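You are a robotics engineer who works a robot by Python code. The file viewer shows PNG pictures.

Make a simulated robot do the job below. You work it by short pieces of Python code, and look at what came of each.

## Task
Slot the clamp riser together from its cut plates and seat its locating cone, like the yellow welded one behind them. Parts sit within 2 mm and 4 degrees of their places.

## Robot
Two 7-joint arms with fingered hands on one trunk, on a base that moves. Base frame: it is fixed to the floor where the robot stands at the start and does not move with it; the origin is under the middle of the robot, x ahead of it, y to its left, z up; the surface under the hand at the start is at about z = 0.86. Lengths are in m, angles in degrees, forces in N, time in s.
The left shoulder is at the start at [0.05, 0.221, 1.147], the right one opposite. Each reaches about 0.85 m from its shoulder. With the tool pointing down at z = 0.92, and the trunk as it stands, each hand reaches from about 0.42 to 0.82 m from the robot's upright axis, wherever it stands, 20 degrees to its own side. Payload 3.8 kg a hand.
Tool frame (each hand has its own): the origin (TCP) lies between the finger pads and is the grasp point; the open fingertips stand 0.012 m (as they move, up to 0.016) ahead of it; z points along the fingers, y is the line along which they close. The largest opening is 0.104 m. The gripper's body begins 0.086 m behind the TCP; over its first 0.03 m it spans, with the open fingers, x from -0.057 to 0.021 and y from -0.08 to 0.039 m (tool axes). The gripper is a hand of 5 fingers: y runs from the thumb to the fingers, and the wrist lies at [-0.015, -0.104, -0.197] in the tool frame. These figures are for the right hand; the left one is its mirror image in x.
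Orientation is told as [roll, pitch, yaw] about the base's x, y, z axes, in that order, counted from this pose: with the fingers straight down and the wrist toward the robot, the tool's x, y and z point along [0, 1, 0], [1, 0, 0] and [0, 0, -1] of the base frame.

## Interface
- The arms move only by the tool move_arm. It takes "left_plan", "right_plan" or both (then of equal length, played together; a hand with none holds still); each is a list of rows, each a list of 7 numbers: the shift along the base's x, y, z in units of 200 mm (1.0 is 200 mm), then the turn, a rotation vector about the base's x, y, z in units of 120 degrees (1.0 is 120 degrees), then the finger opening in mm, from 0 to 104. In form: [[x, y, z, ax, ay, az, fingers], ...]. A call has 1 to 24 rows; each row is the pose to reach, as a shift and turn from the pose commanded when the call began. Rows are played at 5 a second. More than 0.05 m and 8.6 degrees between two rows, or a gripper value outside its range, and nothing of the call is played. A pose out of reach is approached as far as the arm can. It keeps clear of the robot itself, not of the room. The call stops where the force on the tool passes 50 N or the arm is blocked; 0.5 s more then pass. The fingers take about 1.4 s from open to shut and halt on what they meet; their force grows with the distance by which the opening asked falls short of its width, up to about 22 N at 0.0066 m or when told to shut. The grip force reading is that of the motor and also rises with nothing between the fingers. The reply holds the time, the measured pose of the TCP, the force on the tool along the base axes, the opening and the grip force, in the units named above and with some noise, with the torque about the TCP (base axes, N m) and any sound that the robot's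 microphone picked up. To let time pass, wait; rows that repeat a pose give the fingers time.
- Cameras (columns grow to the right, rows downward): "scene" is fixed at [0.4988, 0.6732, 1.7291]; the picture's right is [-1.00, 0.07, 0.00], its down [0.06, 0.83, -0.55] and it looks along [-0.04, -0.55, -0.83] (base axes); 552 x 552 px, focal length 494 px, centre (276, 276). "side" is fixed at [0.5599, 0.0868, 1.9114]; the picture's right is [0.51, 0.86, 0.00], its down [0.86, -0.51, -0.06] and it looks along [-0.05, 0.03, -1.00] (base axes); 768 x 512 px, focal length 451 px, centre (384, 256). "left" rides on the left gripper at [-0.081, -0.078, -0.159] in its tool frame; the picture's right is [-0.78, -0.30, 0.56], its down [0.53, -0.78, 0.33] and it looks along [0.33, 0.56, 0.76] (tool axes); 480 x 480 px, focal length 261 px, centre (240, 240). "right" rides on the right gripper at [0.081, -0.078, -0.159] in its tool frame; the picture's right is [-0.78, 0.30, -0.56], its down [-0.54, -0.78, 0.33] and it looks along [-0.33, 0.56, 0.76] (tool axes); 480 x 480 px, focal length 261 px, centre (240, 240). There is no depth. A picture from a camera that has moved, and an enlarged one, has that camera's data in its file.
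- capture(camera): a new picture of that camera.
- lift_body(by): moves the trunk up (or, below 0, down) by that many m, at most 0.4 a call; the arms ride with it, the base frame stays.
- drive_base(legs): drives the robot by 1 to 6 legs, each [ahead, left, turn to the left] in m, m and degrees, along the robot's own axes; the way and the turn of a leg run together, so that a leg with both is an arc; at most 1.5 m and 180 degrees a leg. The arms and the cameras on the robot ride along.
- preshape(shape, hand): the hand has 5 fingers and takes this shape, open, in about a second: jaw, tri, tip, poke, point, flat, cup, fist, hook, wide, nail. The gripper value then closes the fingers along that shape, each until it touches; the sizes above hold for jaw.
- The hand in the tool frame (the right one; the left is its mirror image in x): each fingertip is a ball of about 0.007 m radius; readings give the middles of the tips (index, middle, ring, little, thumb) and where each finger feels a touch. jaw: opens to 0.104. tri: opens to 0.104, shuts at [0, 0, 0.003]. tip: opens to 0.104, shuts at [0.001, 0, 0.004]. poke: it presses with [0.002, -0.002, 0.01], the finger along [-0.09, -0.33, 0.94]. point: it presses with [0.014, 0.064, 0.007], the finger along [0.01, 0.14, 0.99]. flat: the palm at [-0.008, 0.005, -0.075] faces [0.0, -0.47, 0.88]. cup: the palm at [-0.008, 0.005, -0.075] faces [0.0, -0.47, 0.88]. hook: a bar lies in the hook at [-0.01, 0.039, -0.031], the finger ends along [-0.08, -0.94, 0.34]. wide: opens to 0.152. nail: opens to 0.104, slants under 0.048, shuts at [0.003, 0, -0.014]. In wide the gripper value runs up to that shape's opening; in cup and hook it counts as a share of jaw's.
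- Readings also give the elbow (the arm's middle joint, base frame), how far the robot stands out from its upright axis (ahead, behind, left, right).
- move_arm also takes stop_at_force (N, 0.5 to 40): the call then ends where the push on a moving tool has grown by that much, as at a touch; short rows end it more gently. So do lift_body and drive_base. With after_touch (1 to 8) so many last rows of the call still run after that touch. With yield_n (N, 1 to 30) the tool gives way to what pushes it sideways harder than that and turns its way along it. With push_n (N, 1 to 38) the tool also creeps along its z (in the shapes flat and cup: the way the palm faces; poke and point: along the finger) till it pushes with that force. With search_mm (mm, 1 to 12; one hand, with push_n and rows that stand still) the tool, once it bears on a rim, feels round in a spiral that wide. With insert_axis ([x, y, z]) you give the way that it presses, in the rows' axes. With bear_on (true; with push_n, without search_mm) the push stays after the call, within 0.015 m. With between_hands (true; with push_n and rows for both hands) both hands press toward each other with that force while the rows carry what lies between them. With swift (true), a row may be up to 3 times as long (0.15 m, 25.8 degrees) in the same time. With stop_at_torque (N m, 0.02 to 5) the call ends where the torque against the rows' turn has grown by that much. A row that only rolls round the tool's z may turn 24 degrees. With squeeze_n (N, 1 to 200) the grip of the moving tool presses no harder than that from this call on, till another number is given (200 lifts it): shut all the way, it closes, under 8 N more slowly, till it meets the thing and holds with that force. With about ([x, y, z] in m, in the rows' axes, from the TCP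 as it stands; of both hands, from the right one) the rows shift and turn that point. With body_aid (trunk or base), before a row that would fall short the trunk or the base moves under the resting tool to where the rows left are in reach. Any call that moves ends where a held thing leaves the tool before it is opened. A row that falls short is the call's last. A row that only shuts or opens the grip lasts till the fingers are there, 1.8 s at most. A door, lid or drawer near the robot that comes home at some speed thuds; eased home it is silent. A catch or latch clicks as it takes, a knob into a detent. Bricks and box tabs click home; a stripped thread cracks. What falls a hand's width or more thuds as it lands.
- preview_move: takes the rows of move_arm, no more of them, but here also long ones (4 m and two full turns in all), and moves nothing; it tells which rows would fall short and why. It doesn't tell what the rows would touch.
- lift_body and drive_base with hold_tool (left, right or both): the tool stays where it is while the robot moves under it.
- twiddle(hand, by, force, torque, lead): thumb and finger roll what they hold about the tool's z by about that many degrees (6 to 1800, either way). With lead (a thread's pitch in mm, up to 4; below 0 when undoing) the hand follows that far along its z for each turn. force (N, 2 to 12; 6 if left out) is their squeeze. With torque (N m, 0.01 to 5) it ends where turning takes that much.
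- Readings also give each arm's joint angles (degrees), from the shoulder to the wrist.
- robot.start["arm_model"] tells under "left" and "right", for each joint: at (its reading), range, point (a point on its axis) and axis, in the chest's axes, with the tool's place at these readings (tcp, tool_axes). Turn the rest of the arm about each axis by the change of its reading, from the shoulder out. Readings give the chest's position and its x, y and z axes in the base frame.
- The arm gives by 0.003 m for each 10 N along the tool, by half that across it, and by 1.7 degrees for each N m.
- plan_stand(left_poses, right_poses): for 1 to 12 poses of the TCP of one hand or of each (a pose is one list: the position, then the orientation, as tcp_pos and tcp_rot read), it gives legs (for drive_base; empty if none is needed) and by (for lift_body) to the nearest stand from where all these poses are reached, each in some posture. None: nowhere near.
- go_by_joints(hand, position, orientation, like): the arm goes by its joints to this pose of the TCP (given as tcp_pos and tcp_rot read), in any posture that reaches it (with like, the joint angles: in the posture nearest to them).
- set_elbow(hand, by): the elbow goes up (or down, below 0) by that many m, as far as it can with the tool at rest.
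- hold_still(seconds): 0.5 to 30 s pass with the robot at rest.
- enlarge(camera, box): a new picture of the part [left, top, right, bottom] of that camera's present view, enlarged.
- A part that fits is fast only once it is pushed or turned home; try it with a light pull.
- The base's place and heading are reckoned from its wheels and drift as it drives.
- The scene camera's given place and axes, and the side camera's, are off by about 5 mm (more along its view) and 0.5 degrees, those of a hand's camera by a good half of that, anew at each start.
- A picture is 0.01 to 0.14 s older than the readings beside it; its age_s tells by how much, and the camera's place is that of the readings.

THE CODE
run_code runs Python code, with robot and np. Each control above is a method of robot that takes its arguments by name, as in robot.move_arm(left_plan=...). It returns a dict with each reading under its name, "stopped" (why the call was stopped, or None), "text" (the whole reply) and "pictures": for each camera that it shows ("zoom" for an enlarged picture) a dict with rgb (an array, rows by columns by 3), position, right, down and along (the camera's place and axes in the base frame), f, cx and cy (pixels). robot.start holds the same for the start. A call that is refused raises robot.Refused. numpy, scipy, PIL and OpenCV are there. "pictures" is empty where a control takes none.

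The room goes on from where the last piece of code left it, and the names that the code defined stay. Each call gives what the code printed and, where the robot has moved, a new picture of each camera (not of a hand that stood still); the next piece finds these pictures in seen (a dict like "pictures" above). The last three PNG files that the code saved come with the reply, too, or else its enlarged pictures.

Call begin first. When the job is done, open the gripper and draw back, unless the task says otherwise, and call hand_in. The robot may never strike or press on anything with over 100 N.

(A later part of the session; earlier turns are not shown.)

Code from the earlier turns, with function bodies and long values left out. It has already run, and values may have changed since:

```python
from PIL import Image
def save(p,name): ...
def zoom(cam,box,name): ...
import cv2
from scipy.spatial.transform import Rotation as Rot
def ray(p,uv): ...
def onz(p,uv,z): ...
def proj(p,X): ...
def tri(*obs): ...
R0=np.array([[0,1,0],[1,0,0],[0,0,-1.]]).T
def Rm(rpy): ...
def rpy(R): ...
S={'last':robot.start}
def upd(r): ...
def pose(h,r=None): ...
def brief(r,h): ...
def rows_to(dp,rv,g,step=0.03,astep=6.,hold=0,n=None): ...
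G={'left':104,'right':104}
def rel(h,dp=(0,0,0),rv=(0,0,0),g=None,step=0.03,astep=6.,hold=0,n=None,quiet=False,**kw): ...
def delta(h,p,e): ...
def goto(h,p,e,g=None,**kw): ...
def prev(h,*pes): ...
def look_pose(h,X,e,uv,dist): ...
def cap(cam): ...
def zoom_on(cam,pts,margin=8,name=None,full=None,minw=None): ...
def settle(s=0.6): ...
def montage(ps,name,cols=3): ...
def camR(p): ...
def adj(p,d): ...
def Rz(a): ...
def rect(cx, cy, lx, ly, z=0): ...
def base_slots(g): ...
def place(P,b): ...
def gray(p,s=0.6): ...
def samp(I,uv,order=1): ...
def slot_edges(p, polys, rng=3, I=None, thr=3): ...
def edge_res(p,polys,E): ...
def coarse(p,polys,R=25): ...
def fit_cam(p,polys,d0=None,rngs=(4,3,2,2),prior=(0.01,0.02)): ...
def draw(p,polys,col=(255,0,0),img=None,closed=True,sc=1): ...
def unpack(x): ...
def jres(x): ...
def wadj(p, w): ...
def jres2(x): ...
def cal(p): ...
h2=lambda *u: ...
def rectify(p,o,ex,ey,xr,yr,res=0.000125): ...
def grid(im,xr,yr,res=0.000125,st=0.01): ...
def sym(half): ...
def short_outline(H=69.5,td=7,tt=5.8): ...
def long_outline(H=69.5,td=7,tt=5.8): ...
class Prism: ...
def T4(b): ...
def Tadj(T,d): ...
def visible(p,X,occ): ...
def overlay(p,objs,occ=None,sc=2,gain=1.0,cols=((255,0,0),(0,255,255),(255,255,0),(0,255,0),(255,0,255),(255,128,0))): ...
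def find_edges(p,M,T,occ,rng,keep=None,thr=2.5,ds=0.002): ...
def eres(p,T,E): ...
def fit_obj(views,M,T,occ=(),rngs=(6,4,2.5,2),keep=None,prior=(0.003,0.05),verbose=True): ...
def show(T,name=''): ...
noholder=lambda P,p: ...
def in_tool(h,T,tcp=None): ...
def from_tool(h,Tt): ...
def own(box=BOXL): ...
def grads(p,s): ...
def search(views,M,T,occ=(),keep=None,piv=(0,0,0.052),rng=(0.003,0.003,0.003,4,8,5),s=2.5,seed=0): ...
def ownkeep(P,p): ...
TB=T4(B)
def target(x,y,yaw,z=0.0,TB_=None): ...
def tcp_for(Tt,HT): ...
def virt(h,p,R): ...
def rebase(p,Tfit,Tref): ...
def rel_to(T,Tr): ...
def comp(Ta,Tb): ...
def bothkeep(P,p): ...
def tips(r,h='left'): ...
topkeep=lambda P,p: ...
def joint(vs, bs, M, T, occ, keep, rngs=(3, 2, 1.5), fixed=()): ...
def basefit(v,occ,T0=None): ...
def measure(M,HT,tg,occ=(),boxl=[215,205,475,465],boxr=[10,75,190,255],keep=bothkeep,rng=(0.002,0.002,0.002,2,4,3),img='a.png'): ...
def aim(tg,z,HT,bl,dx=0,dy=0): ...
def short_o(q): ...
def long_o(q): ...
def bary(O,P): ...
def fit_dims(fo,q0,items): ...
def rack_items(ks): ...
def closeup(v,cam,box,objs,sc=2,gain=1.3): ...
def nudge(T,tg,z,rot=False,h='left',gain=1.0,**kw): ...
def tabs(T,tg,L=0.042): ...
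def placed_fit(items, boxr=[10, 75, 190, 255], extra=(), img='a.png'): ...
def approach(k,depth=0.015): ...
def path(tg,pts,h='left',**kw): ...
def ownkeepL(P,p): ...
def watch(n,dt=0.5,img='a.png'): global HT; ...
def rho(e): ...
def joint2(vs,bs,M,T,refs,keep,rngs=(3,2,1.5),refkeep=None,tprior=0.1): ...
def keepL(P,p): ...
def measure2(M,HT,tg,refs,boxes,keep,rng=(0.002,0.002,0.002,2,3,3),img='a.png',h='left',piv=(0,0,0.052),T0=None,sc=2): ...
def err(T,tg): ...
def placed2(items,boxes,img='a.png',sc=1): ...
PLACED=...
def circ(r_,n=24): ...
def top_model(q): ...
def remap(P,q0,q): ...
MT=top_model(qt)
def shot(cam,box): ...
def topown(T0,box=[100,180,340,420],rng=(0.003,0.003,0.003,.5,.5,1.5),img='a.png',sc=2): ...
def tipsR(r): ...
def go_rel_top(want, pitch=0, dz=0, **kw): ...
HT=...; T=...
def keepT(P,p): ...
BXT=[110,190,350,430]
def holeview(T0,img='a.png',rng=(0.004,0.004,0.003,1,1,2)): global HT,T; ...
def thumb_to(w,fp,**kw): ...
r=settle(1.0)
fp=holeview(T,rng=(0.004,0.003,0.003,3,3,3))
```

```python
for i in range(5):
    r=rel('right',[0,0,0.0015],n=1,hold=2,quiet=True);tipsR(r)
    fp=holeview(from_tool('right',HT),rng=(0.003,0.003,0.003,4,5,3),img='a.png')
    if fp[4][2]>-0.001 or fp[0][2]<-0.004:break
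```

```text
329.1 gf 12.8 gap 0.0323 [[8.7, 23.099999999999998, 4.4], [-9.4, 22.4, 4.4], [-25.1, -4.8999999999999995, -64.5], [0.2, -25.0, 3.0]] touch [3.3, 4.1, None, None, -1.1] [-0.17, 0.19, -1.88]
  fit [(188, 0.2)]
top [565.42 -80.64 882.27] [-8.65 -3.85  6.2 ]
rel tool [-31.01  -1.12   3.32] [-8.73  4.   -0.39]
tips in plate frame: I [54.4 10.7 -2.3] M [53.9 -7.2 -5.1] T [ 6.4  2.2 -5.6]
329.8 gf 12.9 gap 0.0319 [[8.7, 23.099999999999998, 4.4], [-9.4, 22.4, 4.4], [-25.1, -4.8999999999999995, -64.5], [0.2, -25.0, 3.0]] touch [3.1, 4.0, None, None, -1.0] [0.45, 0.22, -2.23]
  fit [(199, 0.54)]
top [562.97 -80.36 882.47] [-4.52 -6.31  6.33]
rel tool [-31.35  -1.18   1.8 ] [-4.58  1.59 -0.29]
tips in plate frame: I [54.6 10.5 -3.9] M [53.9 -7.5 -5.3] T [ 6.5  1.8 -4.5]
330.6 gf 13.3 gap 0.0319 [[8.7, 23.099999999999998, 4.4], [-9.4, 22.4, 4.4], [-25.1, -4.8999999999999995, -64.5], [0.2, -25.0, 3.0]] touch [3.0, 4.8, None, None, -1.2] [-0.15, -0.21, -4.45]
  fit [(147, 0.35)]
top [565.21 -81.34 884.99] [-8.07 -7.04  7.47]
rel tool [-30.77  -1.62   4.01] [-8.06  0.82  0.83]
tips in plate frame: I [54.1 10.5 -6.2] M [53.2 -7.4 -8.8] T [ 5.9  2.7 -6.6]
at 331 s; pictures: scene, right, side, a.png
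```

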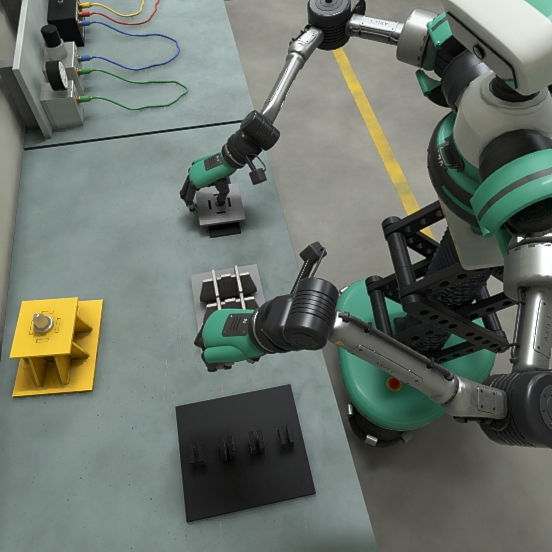

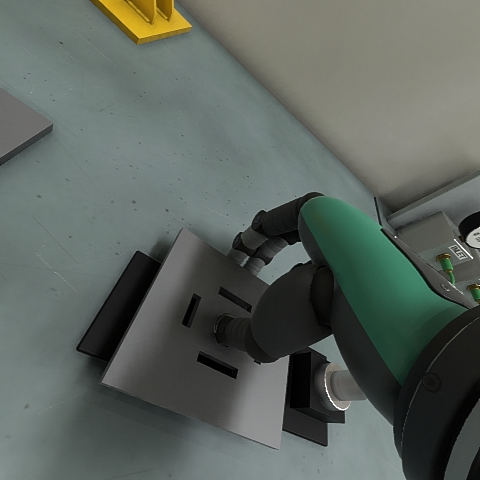

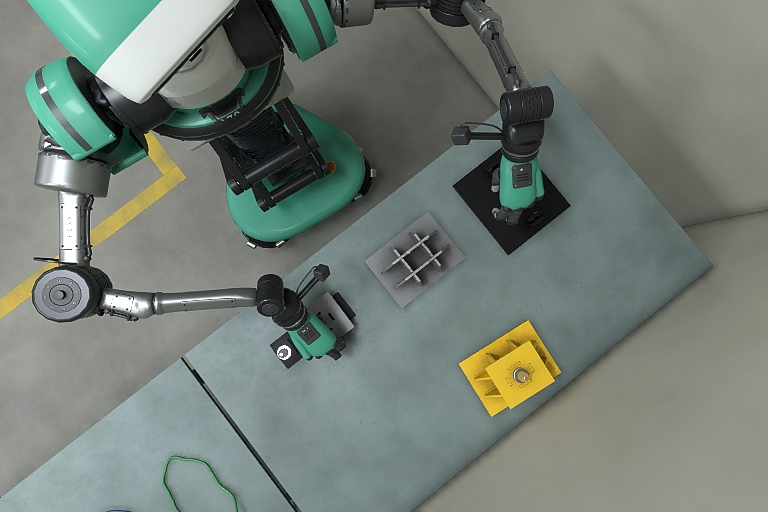

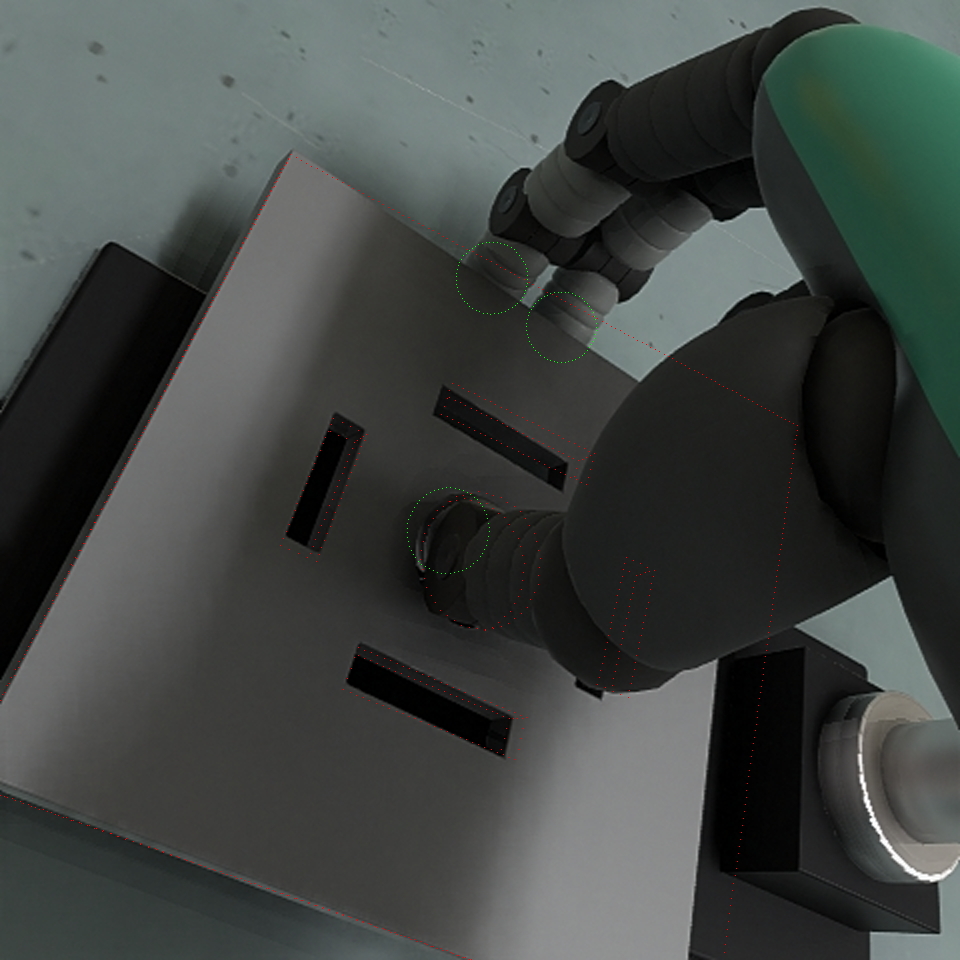

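```python
HANDR=np.array([(224,240),(262,200),(320,185),(480,290),(480,480),(390,480),(390,420),(335,345),(300,352),(262,368),(235,362),(210,348),(208,316),(250,316),(266,288),(262,278),(245,277),(224,262)],float)
from matplotlib.path import Path as MPath
def in_poly(U,poly): return np.array([cv2.pointPolygonTest(poly.astype(np.float32),(float(u[0]),float(u[1])),False)>=0 for u in U])
def full_uv(p,X):
    q=dict(p,f=261,cx=240,cy=240);return proj(q,X)
TK={'T':None}
def keepT(P,p):
    if p['cam']=='right':
        T_=TK['T'];return ~in_poly(full_uv(p,P@T_[0].T+T_[1]),HANDR)
    return np.ones(len(P),bool)
BXT=[85,205,335,455]
HTg=(R0@Rot.from_euler('xyz',[0.16,7.79,-0.86],degrees=True).as_matrix(),R0@np.array([-31.54,0.72,2.2])*1e-3)
def holeview(H0,img='a.png',rng=(0.002,0.002,0.002,2,2,2),sc=2):
    global T,HT
    v=shot('right',BXT);p,R=v['tcp'];T0=(R@H0[0],p+R@H0[1]);TK['T']=T0
    T=search([v],MT,T0,keep=keepT,rng=rng,piv=(0.01,0,0));T=fit_obj([v],MT,T,keep=keepT,rngs=(3,2),prior=(0.002,0.02));show(T,'top')
    HT=in_tool('right',T,v['tcp']);show((R0@HT[0],R0@HT[1]),'rel tool')
    f=np.array(S['last']['right_fingertips']);fp=(f-HT[1])@HT[0]
    print('tips in plate frame: I',(fp[0]*1000).round(1),'M',(fp[1]*1000).round(1),'T',(fp[4]*1000).round(1))
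    if img:Image.fromarray(overlay(v,[(MT,T)],sc=sc)).save(img)
    return fp
fp=holeview(HTg,None)
r=rel('right',[0,0,0.004],n=3,hold=2,quiet=True);tipsR(r);fp=holeview(HT,None)
for i in range(3):
    r=settle(2.0);tipsR(r);fp=holeview(HT)
```

```text
Traceback (most recent call last):
  File "code89", line 3, in <module>
    from matplotlib.path import Path as MPath
ModuleNotFoundError: No module named 'matplotlib'
at 331 s; pictures: none, as the robot has not moved
```

```python
def in_poly(U,poly): return np.array([cv2.pointPolygonTest(poly.astype(np.float32),(float(u[0]),float(u[1])),False)>=0 for u in U])
def full_uv(p,X):
    q=dict(p,f=261,cx=240,cy=240);return proj(q,X)
TK={'T':None}
def keepT(P,p):
    if p['cam']=='right':
        T_=TK['T'];return ~in_poly(full_uv(p,P@T_[0].T+T_[1]),HANDR)
    return np.ones(len(P),bool)
BXT=[85,205,335,455]
HTg=(R0@Rot.from_euler('xyz',[0.16,7.79,-0.86],degrees=True).as_matrix(),R0@np.array([-31.54,0.72,2.2])*1e-3)
def holeview(H0,img='a.png',rng=(0.002,0.002,0.002,2,2,2),sc=2):
    global T,HT
    v=shot('right',BXT);p,R=v['tcp'];T0=(R@H0[0],p+R@H0[1]);TK['T']=T0
    T=search([v],MT,T0,keep=keepT,rng=rng,piv=(0.01,0,0));T=fit_obj([v],MT,T,keep=keepT,rngs=(3,2),prior=(0.002,0.02));show(T,'top')
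    HT=in_tool('right',T,v['tcp']);show((R0@HT[0],R0@HT[1]),'rel tool')
    f=np.array(S['last']['right_fingertips']);fp=(f-HT[1])@HT[0]
    print('tips in plate frame: I',(fp[0]*1000).round(1),'M',(fp[1]*1000).round(1),'T',(fp[4]*1000).round(1))
    if img:Image.fromarray(overlay(v,[(MT,T)],sc=sc)).save(img)
    return fp
fp=holeview(HTg,None)
r=rel('right',[0,0,0.004],n=3,hold=2,quiet=True);tipsR(r);fp=holeview(HT,None)
for i in range(3):
    r=settle(2.0);tipsR(r);fp=holeview(HT)
```

```text
fit [(391, 0.19)]
top [564.46 -79.75 882.8 ] [ 1.26 -0.42  6.5 ]
rel tool [-31.62   0.04   1.92] [ 1.14  7.45 -0.15]
tips in plate frame: I [55.1  8.8  0.6] M [54.4 -9.3  0.9] T [ 7.2  0.1 -4. ]
331.8 gf 13.1 gap 0.0319 [[8.7, 23.099999999999998, 4.4], [-9.4, 22.4, 4.4], [-25.1, -4.8999999999999995, -64.5], [0.2, -25.0, 3.0]] touch [2.8, 3.6, None, None, -0.8] [-0.15, 0.18, -4.63]
  fit [(398, 0.21)]
top [562.72 -80.01 888.66] [ 1.07 -0.46  6.49]
rel tool [-31.62   0.02   1.93] [ 1.08  7.38 -0.14]
tips in plate frame: I [55.1  8.8  0.6] M [54.4 -9.3  0.8] T [ 7.2  0.1 -4. ]
333.8 gf 12.9 gap 0.0319 [[8.7, 23.099999999999998, 4.4], [-9.4, 22.4, 4.4], [-25.1, -4.8999999999999995, -64.5], [0.2, -25.0, 3.0]] touch [3.0, 4.0, None, None, -1.2] [-0.03, 0.05, -4.76]
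  fit [(397, 0.2)]
top [562.63 -79.89 888.64] [ 1.07 -0.47  6.49]
rel tool [-31.62   0.02   1.92] [ 1.07  7.37 -0.14]
tips in plate frame: I [55.1  8.8  0.6] M [54.4 -9.3  0.8] T [ 7.2  0.1 -4. ]
335.8 gf 13.8 gap 0.031 [[8.3, 21.9, 4.6], [-9.4, 22.4, 4.4], [-25.1, -4.8999999999999995, -64.5], [-0.7, -26.1, 3.2]] touch [2.8, 4.5, None, None, -1.1] [0.17, -0.09, -4.65]
  fit [(394, 0.21)]
top [562.28 -79.32 887.82] [ 1.21 -1.4   6.01]
rel tool [-32.01   0.65   1.14] [ 1.14  6.44 -0.63]
tips in plate frame: I [54.1  8.2  0.2] M [54.8 -9.4  0.8] T [ 6.4 -1.4 -3.6]
337.8 gf 13.7 gap 0.0308 [[8.3, 21.9, 4.6], [-9.4, 22.4, 4.4], [-25.1, -4.8999999999999995, -64.5], [-0.7, -26.1, 3.2]] touch [2.8, 3.7, None, None, -0.8] [-0.02, -0.06, -4.79]
  fit [(396, 0.22)]
top [562.3  -79.44 887.86] [ 1.18 -1.35  6.13]
rel tool [-32.     0.53   1.17] [ 1.13  6.49 -0.5 ]
tips in plate frame: I [54.1  8.2  0.2] M [54.8 -9.4  0.8] T [ 6.4 -1.2 -3.7]
at 338 s; pictures: scene, right, side, a.png
```

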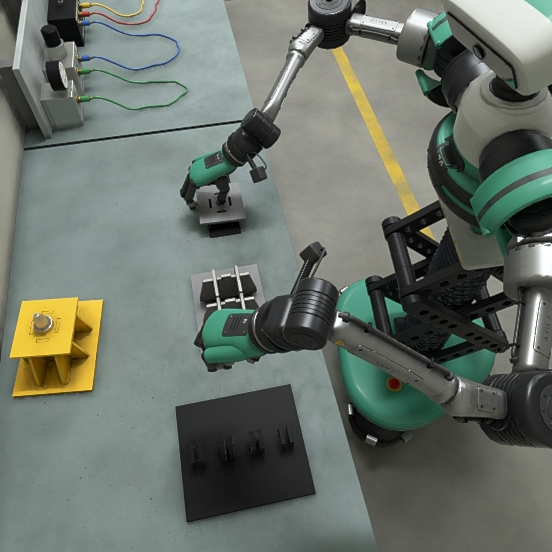

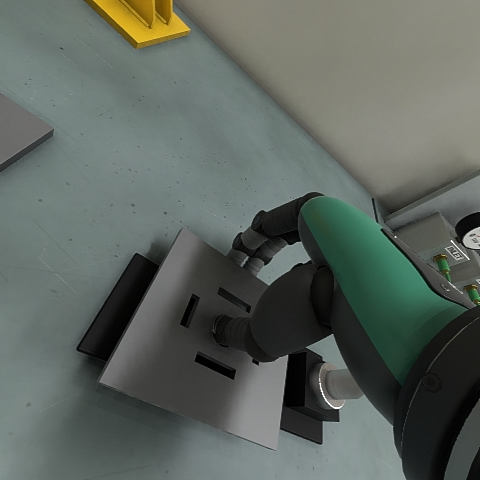

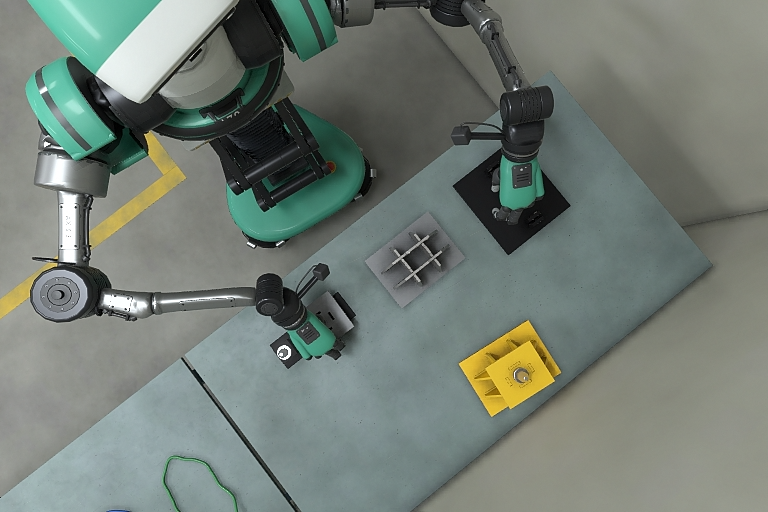

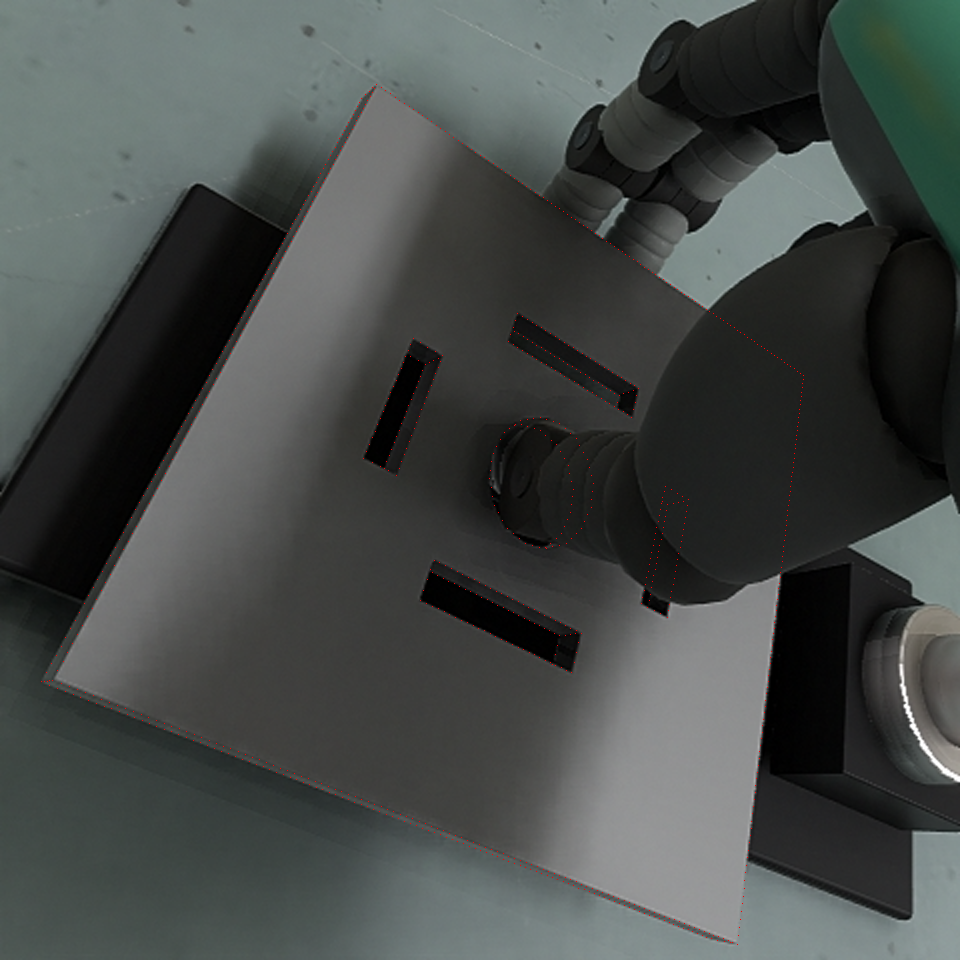

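```python
r=goto('left',[0.50,0.385,0.98],[7,-13,-32],step=0.015,hold=2);tipsR(r);fp=holeview(HT,None)
for i in range(2):
    r=settle(3.0);tipsR(r);fp=holeview(HT,sc=1)
tg=tgT=target(0,0,0,0.0701)
p,R=tcp_for(comp(tg,(np.eye(3),np.array([0,0,0.035]))),HT);print(p,rpy(R))
r=prev('right',(pose('right')[0]+[0,0,0.085],rpy(R)),(p,rpy(R)),(p-[0,0,0.035],rpy(R)))
```

```text
left t 339.5 pos [0.5005, 0.3834, 0.9834] rot [7.2, -12.8, -32.1] F [-0.9, 0.1, -0.6] T [0.0, 0.03, 0.02] gap 0.0303 gf 0.1 stopped None
339.5 gf 13.7 gap 0.0311 [[8.3, 21.9, 4.6], [-9.4, 22.4, 4.4], [-25.1, -4.8999999999999995, -64.5], [-0.7, -26.1, 3.2]] touch [2.7, 4.1, None, None, -1.0] [-0.31, 0.7, -4.42]
  fit [(400, 0.21)]
top [562.53 -80.15 887.93] [ 1.27 -1.3   6.95]
rel tool [-31.93  -0.21   1.25] [1.33 6.54 0.32]
tips in plate frame: I [54.2  8.2  0.1] M [54.6 -9.5  0.8] T [ 6.3 -0.6 -3.7]
342.5 gf 12.6 gap 0.0311 [[8.3, 21.9, 4.6], [-9.4, 22.4, 4.4], [-25.1, -4.8999999999999995, -64.5], [-0.7, -26.1, 3.2]] touch [3.2, 3.8, None, None, -0.2] [-0.1, -0.09, -4.91]
  fit [(394, 0.2)]
top [562.38 -79.76 887.92] [ 1.26 -1.32  6.53]
rel tool [-31.96   0.18   1.23] [ 1.26  6.52 -0.1 ]
tips in plate frame: I [54.2  8.2  0.1] M [54.7 -9.5  0.8] T [ 6.3 -1.  -3.7]
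345.5 gf 12.8 gap 0.0311 [[8.3, 21.9, 4.6], [-9.4, 22.4, 4.4], [-25.1, -4.8999999999999995, -64.5], [-0.7, -26.1, 3.2]] touch [3.3, 3.5, None, None, -1.0] [0.1, 0.07, -4.72]
  fit [(395, 0.2)]
top [562.39 -79.77 887.92] [ 1.25 -1.33  6.53]
rel tool [-31.96   0.18   1.22] [ 1.26  6.52 -0.1 ]
tips in plate frame: I [54.2  8.2  0.1] M [54.7 -9.5  0.8] T [ 6.3 -0.9 -3.7]
[0.5783 0.183  0.9735] [-1.2784 -6.5153  7.6727]
every row is in reach
right fingertips at the last pose, as now bent (base frame): [[0.599, 0.194, 0.936], [0.601, 0.177, 0.936], [0.569, 0.158, 1.002], [0.57, 0.147, 1.008], [0.553, 0.18, 0.932]]
at 345 s; pictures: scene, left, side, a.png
```

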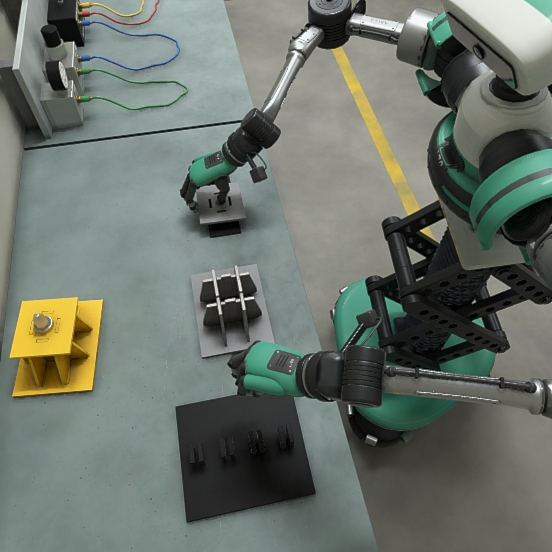

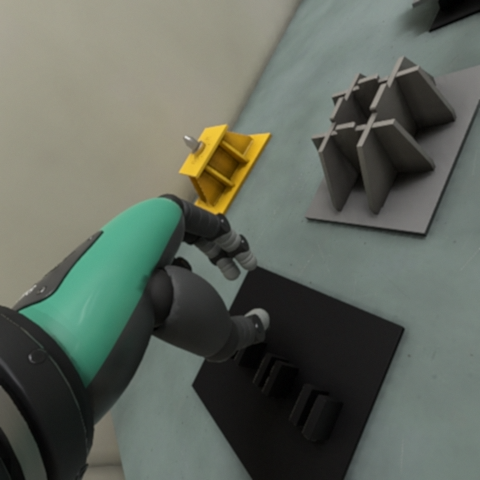

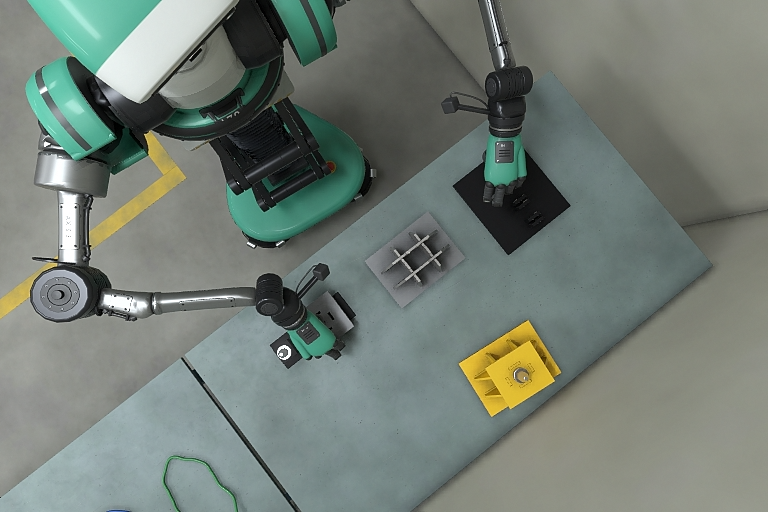

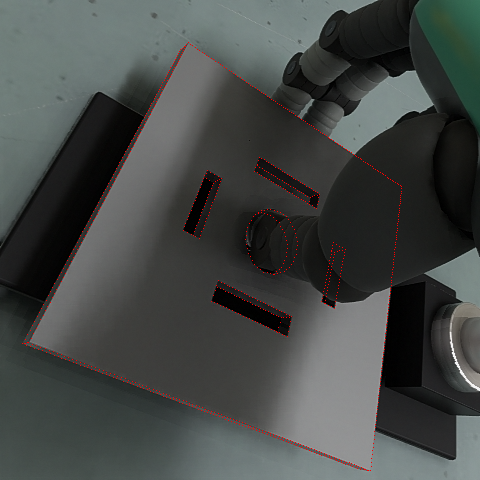

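```python
def smooth(h,dp,rv=(0,0,0),n=16,hold=1,**kw):
    dp=np.array(dp,float);rv=np.array(rv,float);ss=[(1-np.cos(np.pi*k/n))/2 for k in range(1,n+1)]+[1]*hold
    rows=[[float(x) for x in list(dp*s_/0.2)+list(rv*s_/120)+[G[h]]] for s_ in ss]
    r=upd(robot.move_arm(**{h+'_plan':rows},**kw));brief(r,h);return r
dp,rv=delta('right',p,R)
r=smooth('right',[0,0.005,dp[2]-0.003],n=12);tipsR(r);fp=holeview(HT,None)
if r['stopped'] is None and fp[4][2]<-0.002:
    dp,rv=delta('right',p-[0,0,0.003],R)
    r=smooth('right',dp,rv,n=22,hold=2);tipsR(r);fp=holeview(HT,sc=1)
```

```text
right t 348.7 pos [0.5946, -0.0725, 0.9696] rot [0.0, -7.8, 6.6] F [0.3, 0.1, -4.1] T [0.02, -0.12, 0.01] gap 0.0311 gf 13.1 stopped None
348.7 gf 13.1 gap 0.0311 [[8.3, 21.9, 4.6], [-9.4, 22.4, 4.4], [-25.1, -4.8999999999999995, -64.5], [-0.7, -26.1, 3.2]] touch [3.7, 2.7, None, None, -0.9] None
  fit [(387, 0.21)]
top [562.91 -75.55 964.75] [ 1.52 -1.64  6.38]
rel tool [-32.     0.3    1.16] [ 1.37  6.27 -0.28]
tips in plate frame: I [54.2  8.3 -0. ] M [54.7 -9.4  0.6] T [ 6.4 -1.1 -3.7]
right t 353.7 pos [0.5783, 0.1842, 0.9716] rot [-1.6, -6.4, 7.4] F [0.5, -0.6, -4.8] T [0.03, -0.16, 0.02] gap 0.0307 gf 13.0 stopped None
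353.7 gf 13.0 gap 0.0307 [[8.3, 21.9, 4.6], [-8.1, 21.5, 4.7], [-25.1, -4.8999999999999995, -64.5], [1.0, -26.1, 2.5]] touch [3.3, 3.7, None, None, -0.6] [0.14, -0.09, -5.18]
  fit [(383, 0.25)]
top [548.49 182.09 968.6 ] [-0.69 -0.45  6.28]
rel tool [-31.85   0.87   1.16] [ 0.78  6.03 -0.86]
tips in plate frame: I [53.9  8.2 -0.2] M [53.8 -8.2 -0.1] T [ 6.1  0.2 -3. ]
at 354 s; pictures: scene, right, side, a.png
```

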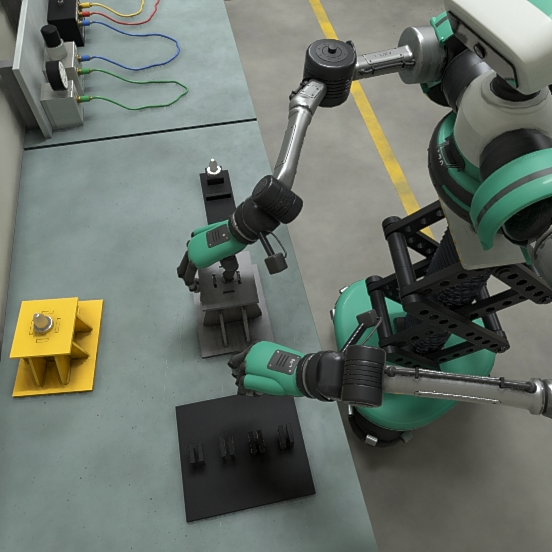

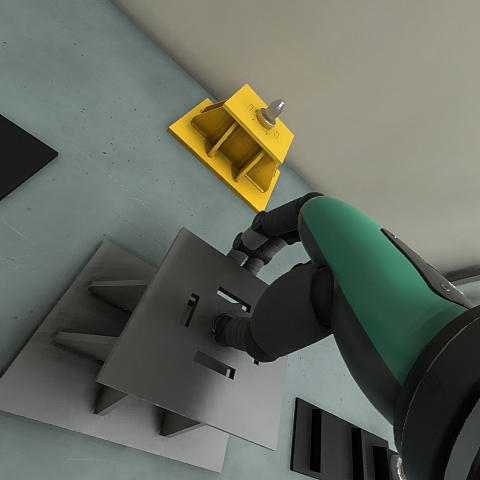

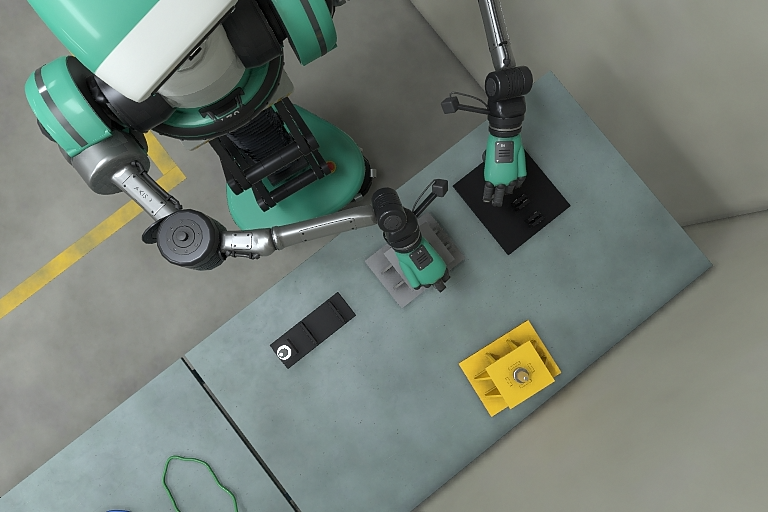

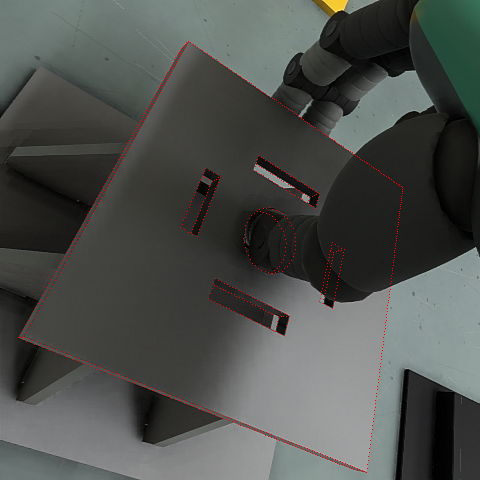

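```python
import inspect
print(tg, TK)
print(pose('right'))
```

```text
(array([[ 0.9916, -0.1292,  0.    ],
       [ 0.1292,  0.9916,  0.    ],
       [ 0.    ,  0.    ,  1.    ]]), array([0.5467, 0.179 , 0.9361])) {'T': (array([[ 0.9929, -0.1193, -0.0037],
       [ 0.1193,  0.9929,  0.0025],
       [ 0.0034, -0.0029,  1.    ]]), array([0.5484, 0.1815, 0.9686]))}
(array([0.5783, 0.1842, 0.9716]), array([[-0.1257,  0.9855,  0.1141],
       [ 0.9917,  0.128 , -0.0133],
       [-0.0277,  0.1115, -0.9934]]))
at 354 s; pictures: none, as the robot has not moved
```

```python
TK['T']=from_tool('right',HT)
BOX=[('right',[0,215,265,480]),('left',[295,10,480,240]),('scene',[180,235,290,360])]
T,HT,bl=measure2(MT,HT,tgT,PLACED,BOX,keepT,h='right',piv=(0,0,0),sc=1,rng=(0.002,0.002,0.002,2,2,2))
tipsR(S['last'])
```

```text
joint [(348, 0.17, 0.2), (416, 0.19, 0.29), (395, 0.17, 0.2)]
base(right) [548.11 180.52 867.61] [-0.02 -0.    7.48]
base(left) [546.83 178.24 865.65] [ 0.1  -0.03  7.32]
base(scene) [546.74 179.66 867.14] [-0.03 -0.01  7.48]
PART-TARGET [ 0.58  1.44 30.92] [-0.74 -0.47 -1.19]
in hand [-29.98   1.7    0.42] [ 0.72  5.96 -0.95]
353.7 gf 13.0 gap 0.0307 [[8.3, 21.9, 4.6], [-8.1, 21.5, 4.7], [-25.1, -4.8999999999999995, -64.5], [1.0, -26.1, 2.5]] touch [3.3, 3.7, None, None, -0.6] [0.14, -0.09, -5.18]
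at 354 s; pictures: a.png
```

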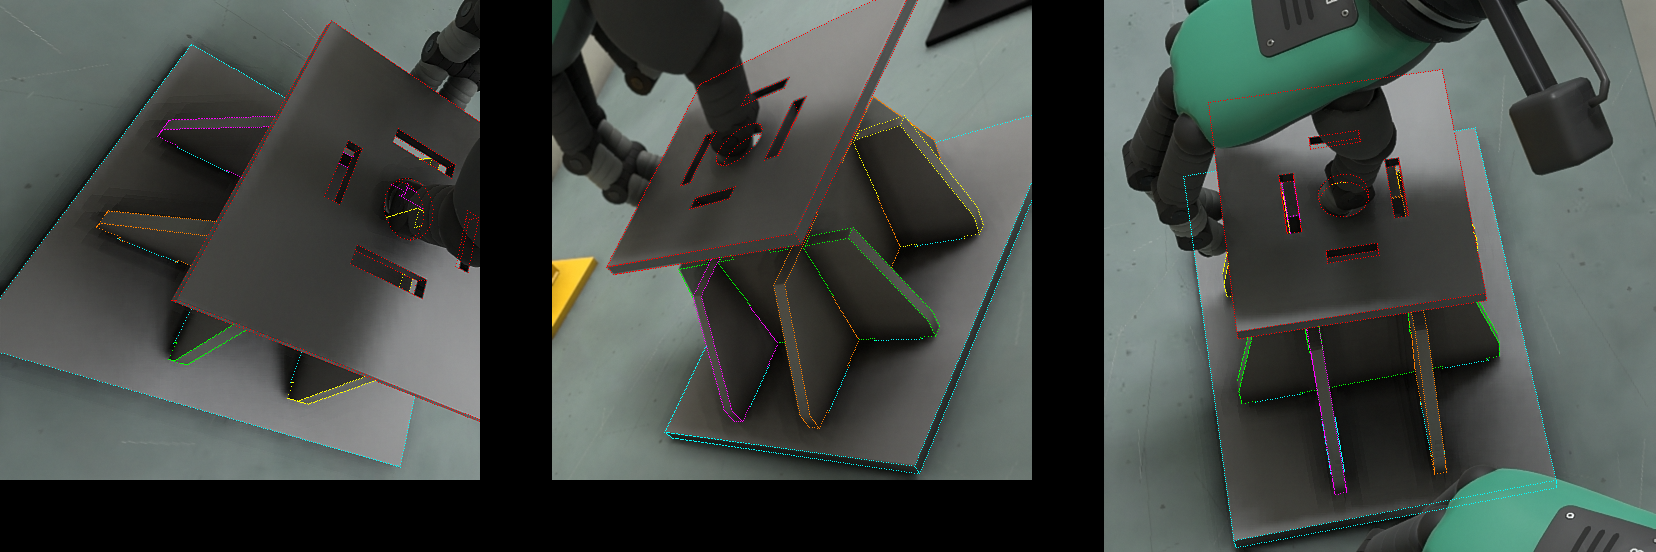

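```python
r=nudge(T,tgT,0.0095,rot=True,h='right',n=6,hold=3,stop_at_force=4);tipsR(r)
TK['T']=from_tool('right',HT)
T,HT,bl=measure2(MT,HT,tgT,PLACED,BOX,keepT,h='right',piv=(0,0,0),sc=1,rng=(0.002,0.002,0.002,2,2,2))
```

```text
nudge [ -0.4293  -0.9057 -21.6722] [0.682  0.554  1.1911]
right t 355.7 pos [0.5765, 0.1845, 0.9488] rot [-0.9, -5.9, 8.3] F [-0.1, -0.4, -4.5] T [0.01, -0.18, -0.02] gap 0.0306 gf 13.1 stopped None
355.7 gf 13.1 gap 0.0306 [[8.3, 21.9, 4.6], [-8.1, 21.5, 4.7], [-25.1, -4.8999999999999995, -64.5], [0.1, -25.7, 2.0]] touch [3.4, 3.4, None, None, -1.1] [-0.13, -0.24, -4.72]
  joint [(346, 0.2, 0.23), (438, 0.16, 0.2), (400, 0.18, 0.13)]
base(right) [545.94 179.52 865.68] [-0.02  0.01  7.48]
base(left) [546.78 178.17 865.71] [ 0.09 -0.04  7.31]
base(scene) [546.75 179.56 866.95] [-0.04  0.    7.47]
PART-TARGET [-2.45  1.32  8.55] [-0.76 -0.18 -0.08]
in hand [-33.66   0.89  -1.01] [ 0.03  5.74 -0.81]
at 356 s; pictures: scene, right, side, a.png
```

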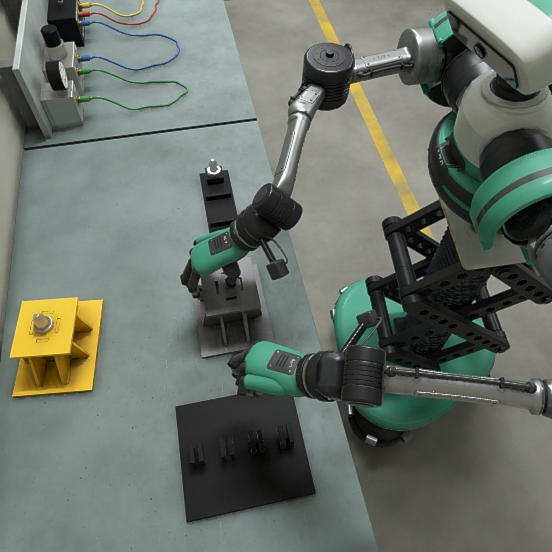

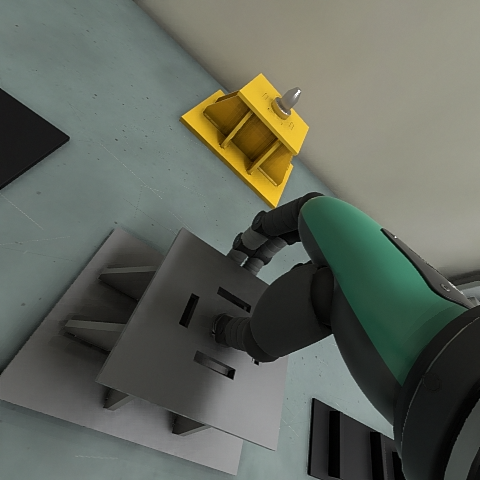

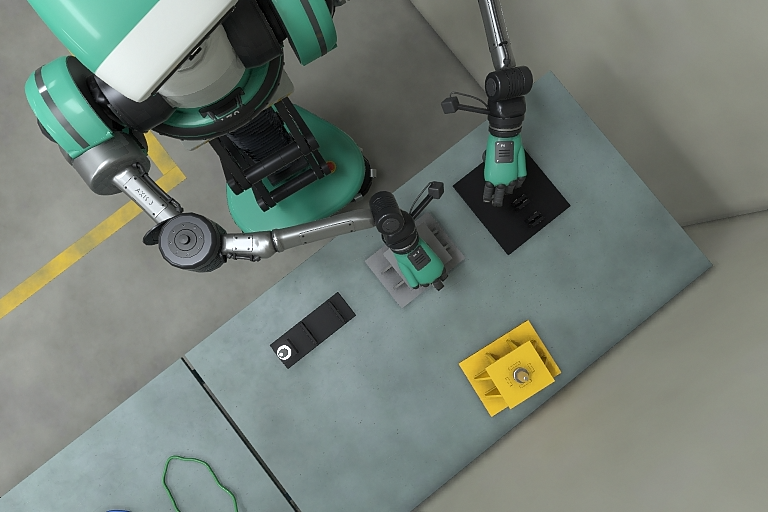

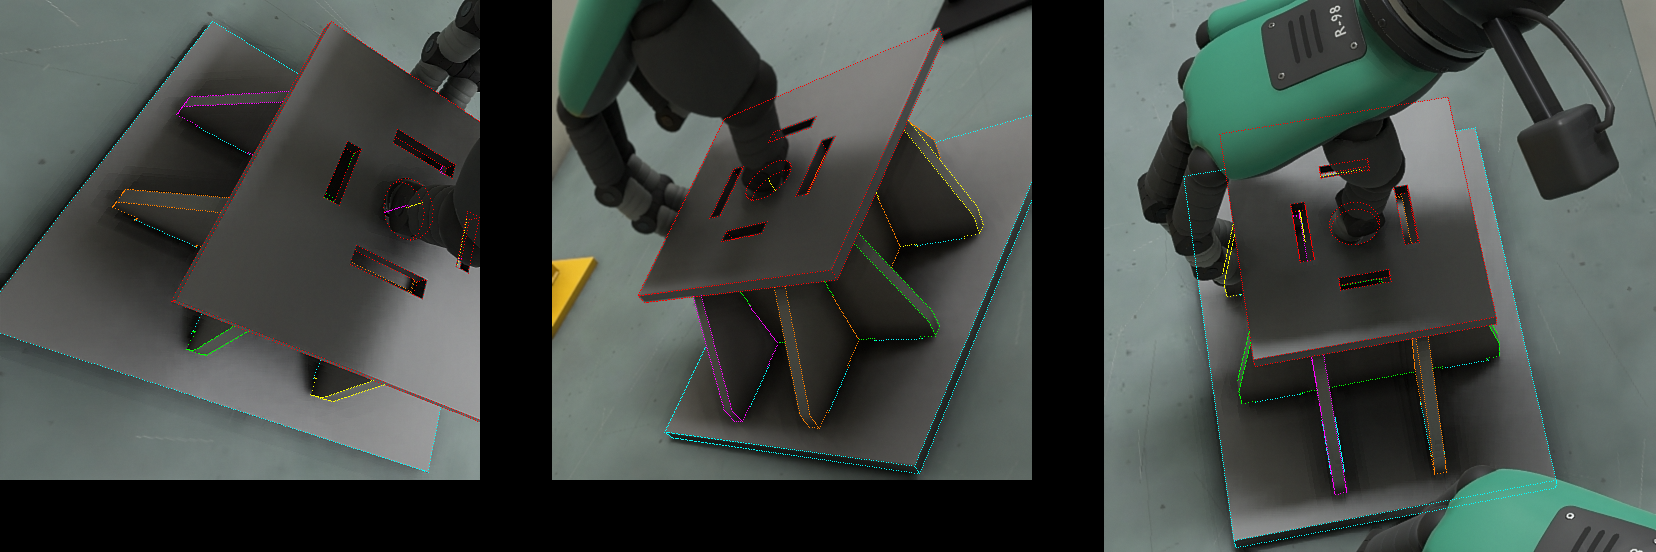

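```python
r=nudge(T,tgT,0.008,rot=True,h='right',n=3,hold=3,stop_at_force=4);tipsR(r)
settle(0.6)
TK['T']=from_tool('right',HT)
T,HT,bl=measure2(MT,HT,tgT,PLACED,BOX,keepT,h='right',piv=(0,0,0),sc=1,rng=(0.002,0.002,0.002,2,2,2))
for M_,T_ in PLACED: print(err(T_,TB))
```

```text
nudge [ 2.6154 -1.001  -0.6458] [0.7291 0.2786 0.08  ]
right t 357.1 pos [0.5803, 0.1823, 0.9485] rot [0.1, -6.0, 8.6] F [0.1, 0.6, -5.6] T [-0.01, -0.13, -0.02] gap 0.0306 gf 12.8 stopped None
357.1 gf 12.8 gap 0.0306 [[8.3, 21.9, 4.6], [-8.1, 21.5, 4.7], [-25.1, -4.8999999999999995, -64.5], [0.1, -25.7, 2.0]] touch [3.5, 2.4, None, None, -1.2] [0.21, -0.05, -4.76]
  joint [(347, 0.2, 0.24), (440, 0.18, 0.2), (401, 0.19, 0.17)]
base(right) [545.29 178.44 866.08] [-0.02 -0.04  7.49]
base(left) [546.82 178.14 865.68] [ 0.08 -0.04  7.3 ]
base(scene) [546.73 179.59 867.04] [-0.04 -0.02  7.46]
PART-TARGET [ 0.82 -1.63  8.66] [-0.02 -0.22  0.53]
in hand [-34.66  -0.2   -0.04] [-0.2   5.73 -0.6 ]
(array([  0.0146, -28.0005,   0.4329]), array([ -0.0306,  -0.0283, -89.5451]))
(array([ 0.3189, 27.8889,  0.3664]), array([ -0.053 ,  -0.011 , -89.6708]))
(array([22.298 ,  0.3704,  0.1087]), array([-0.0106, -0.167 ,  0.1349]))
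(array([-21.953 ,  -0.3549,   0.2647]), array([-0.0746, -0.0576, -0.312 ]))
at 358 s; pictures: scene, right, side, a.png
```

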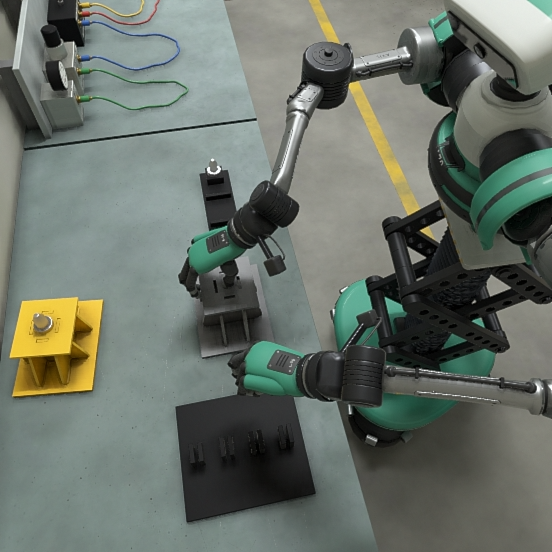

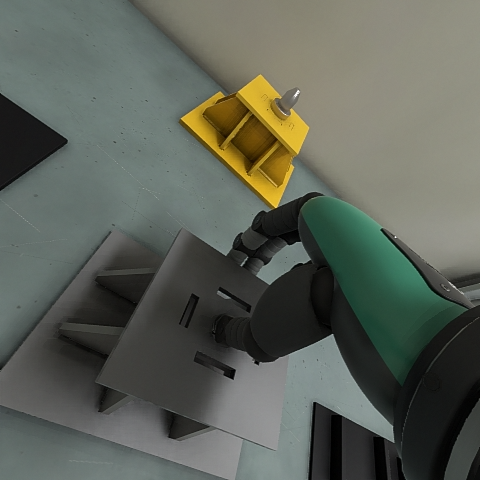

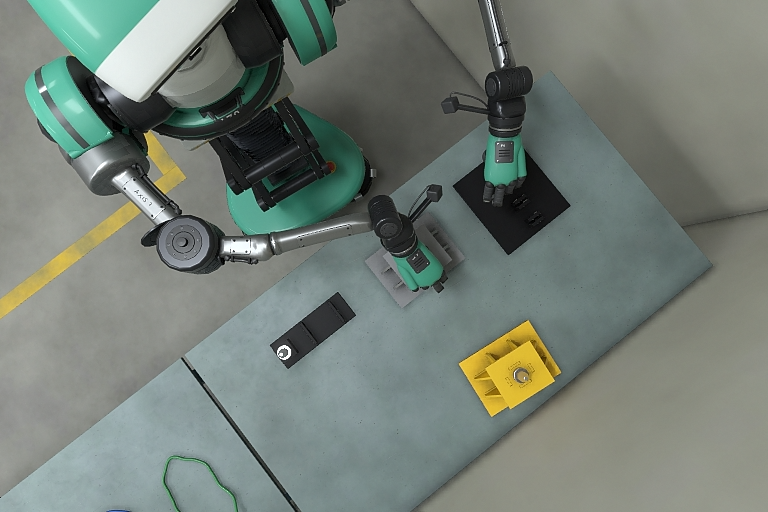

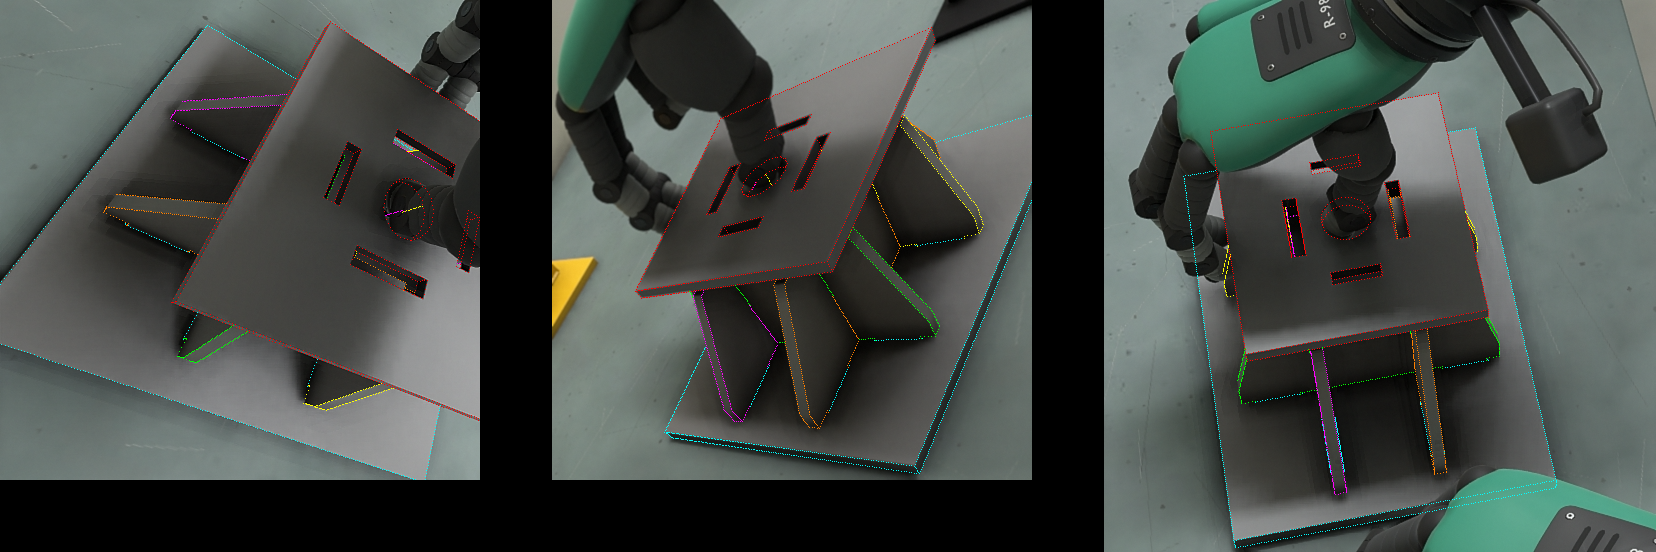

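```python
r=nudge(T,tgT,0.0078,rot=False,h='right',gain=0.7,n=3,hold=3,stop_at_force=4);tipsR(r)
settle(0.6)
TK['T']=from_tool('right',HT)
T,HT,bl=measure2(MT,HT,tgT,PLACED,BOX,keepT,h='right',piv=(0,0,0),sc=1,rng=(0.002,0.002,0.002,2,2,2),img=None)
```

```text
nudge [-0.7175  1.0584 -0.8553] [0. 0. 0.]
right t 359.1 pos [0.5781, 0.1852, 0.9469] rot [0.1, -6.0, 8.6] F [0.1, 0.0, -5.2] T [-0.02, -0.18, -0.02] gap 0.0303 gf 12.7 stopped None
359.1 gf 12.7 gap 0.0303 [[9.4, 22.8, 3.6], [-8.1, 21.5, 4.7], [-25.1, -4.8999999999999995, -64.5], [-0.2, -25.0, 2.8]] touch [3.2, 3.0, None, None, -1.7] [-0.38, 0.22, -4.49]
  joint [(346, 0.21, 0.26), (441, 0.17, 0.2), (428, 0.18, 0.21)]
base(right) [546.93 178.89 866.91] [-0.05 -0.03  7.46]
base(left) [546.83 178.15 865.68] [ 0.08 -0.03  7.3 ]
base(scene) [546.76 179.63 867.1 ] [-0.04 -0.    7.49]
PART-TARGET [-0.09 -0.36  8.29] [-0.32 -0.45  2.08]
in hand [-31.88  -1.88   1.75] [-0.37  5.53  0.93]
at 360 s; pictures: scene, side, 585_zoom.png, 586_zoom.png, 587_zoom.png
```

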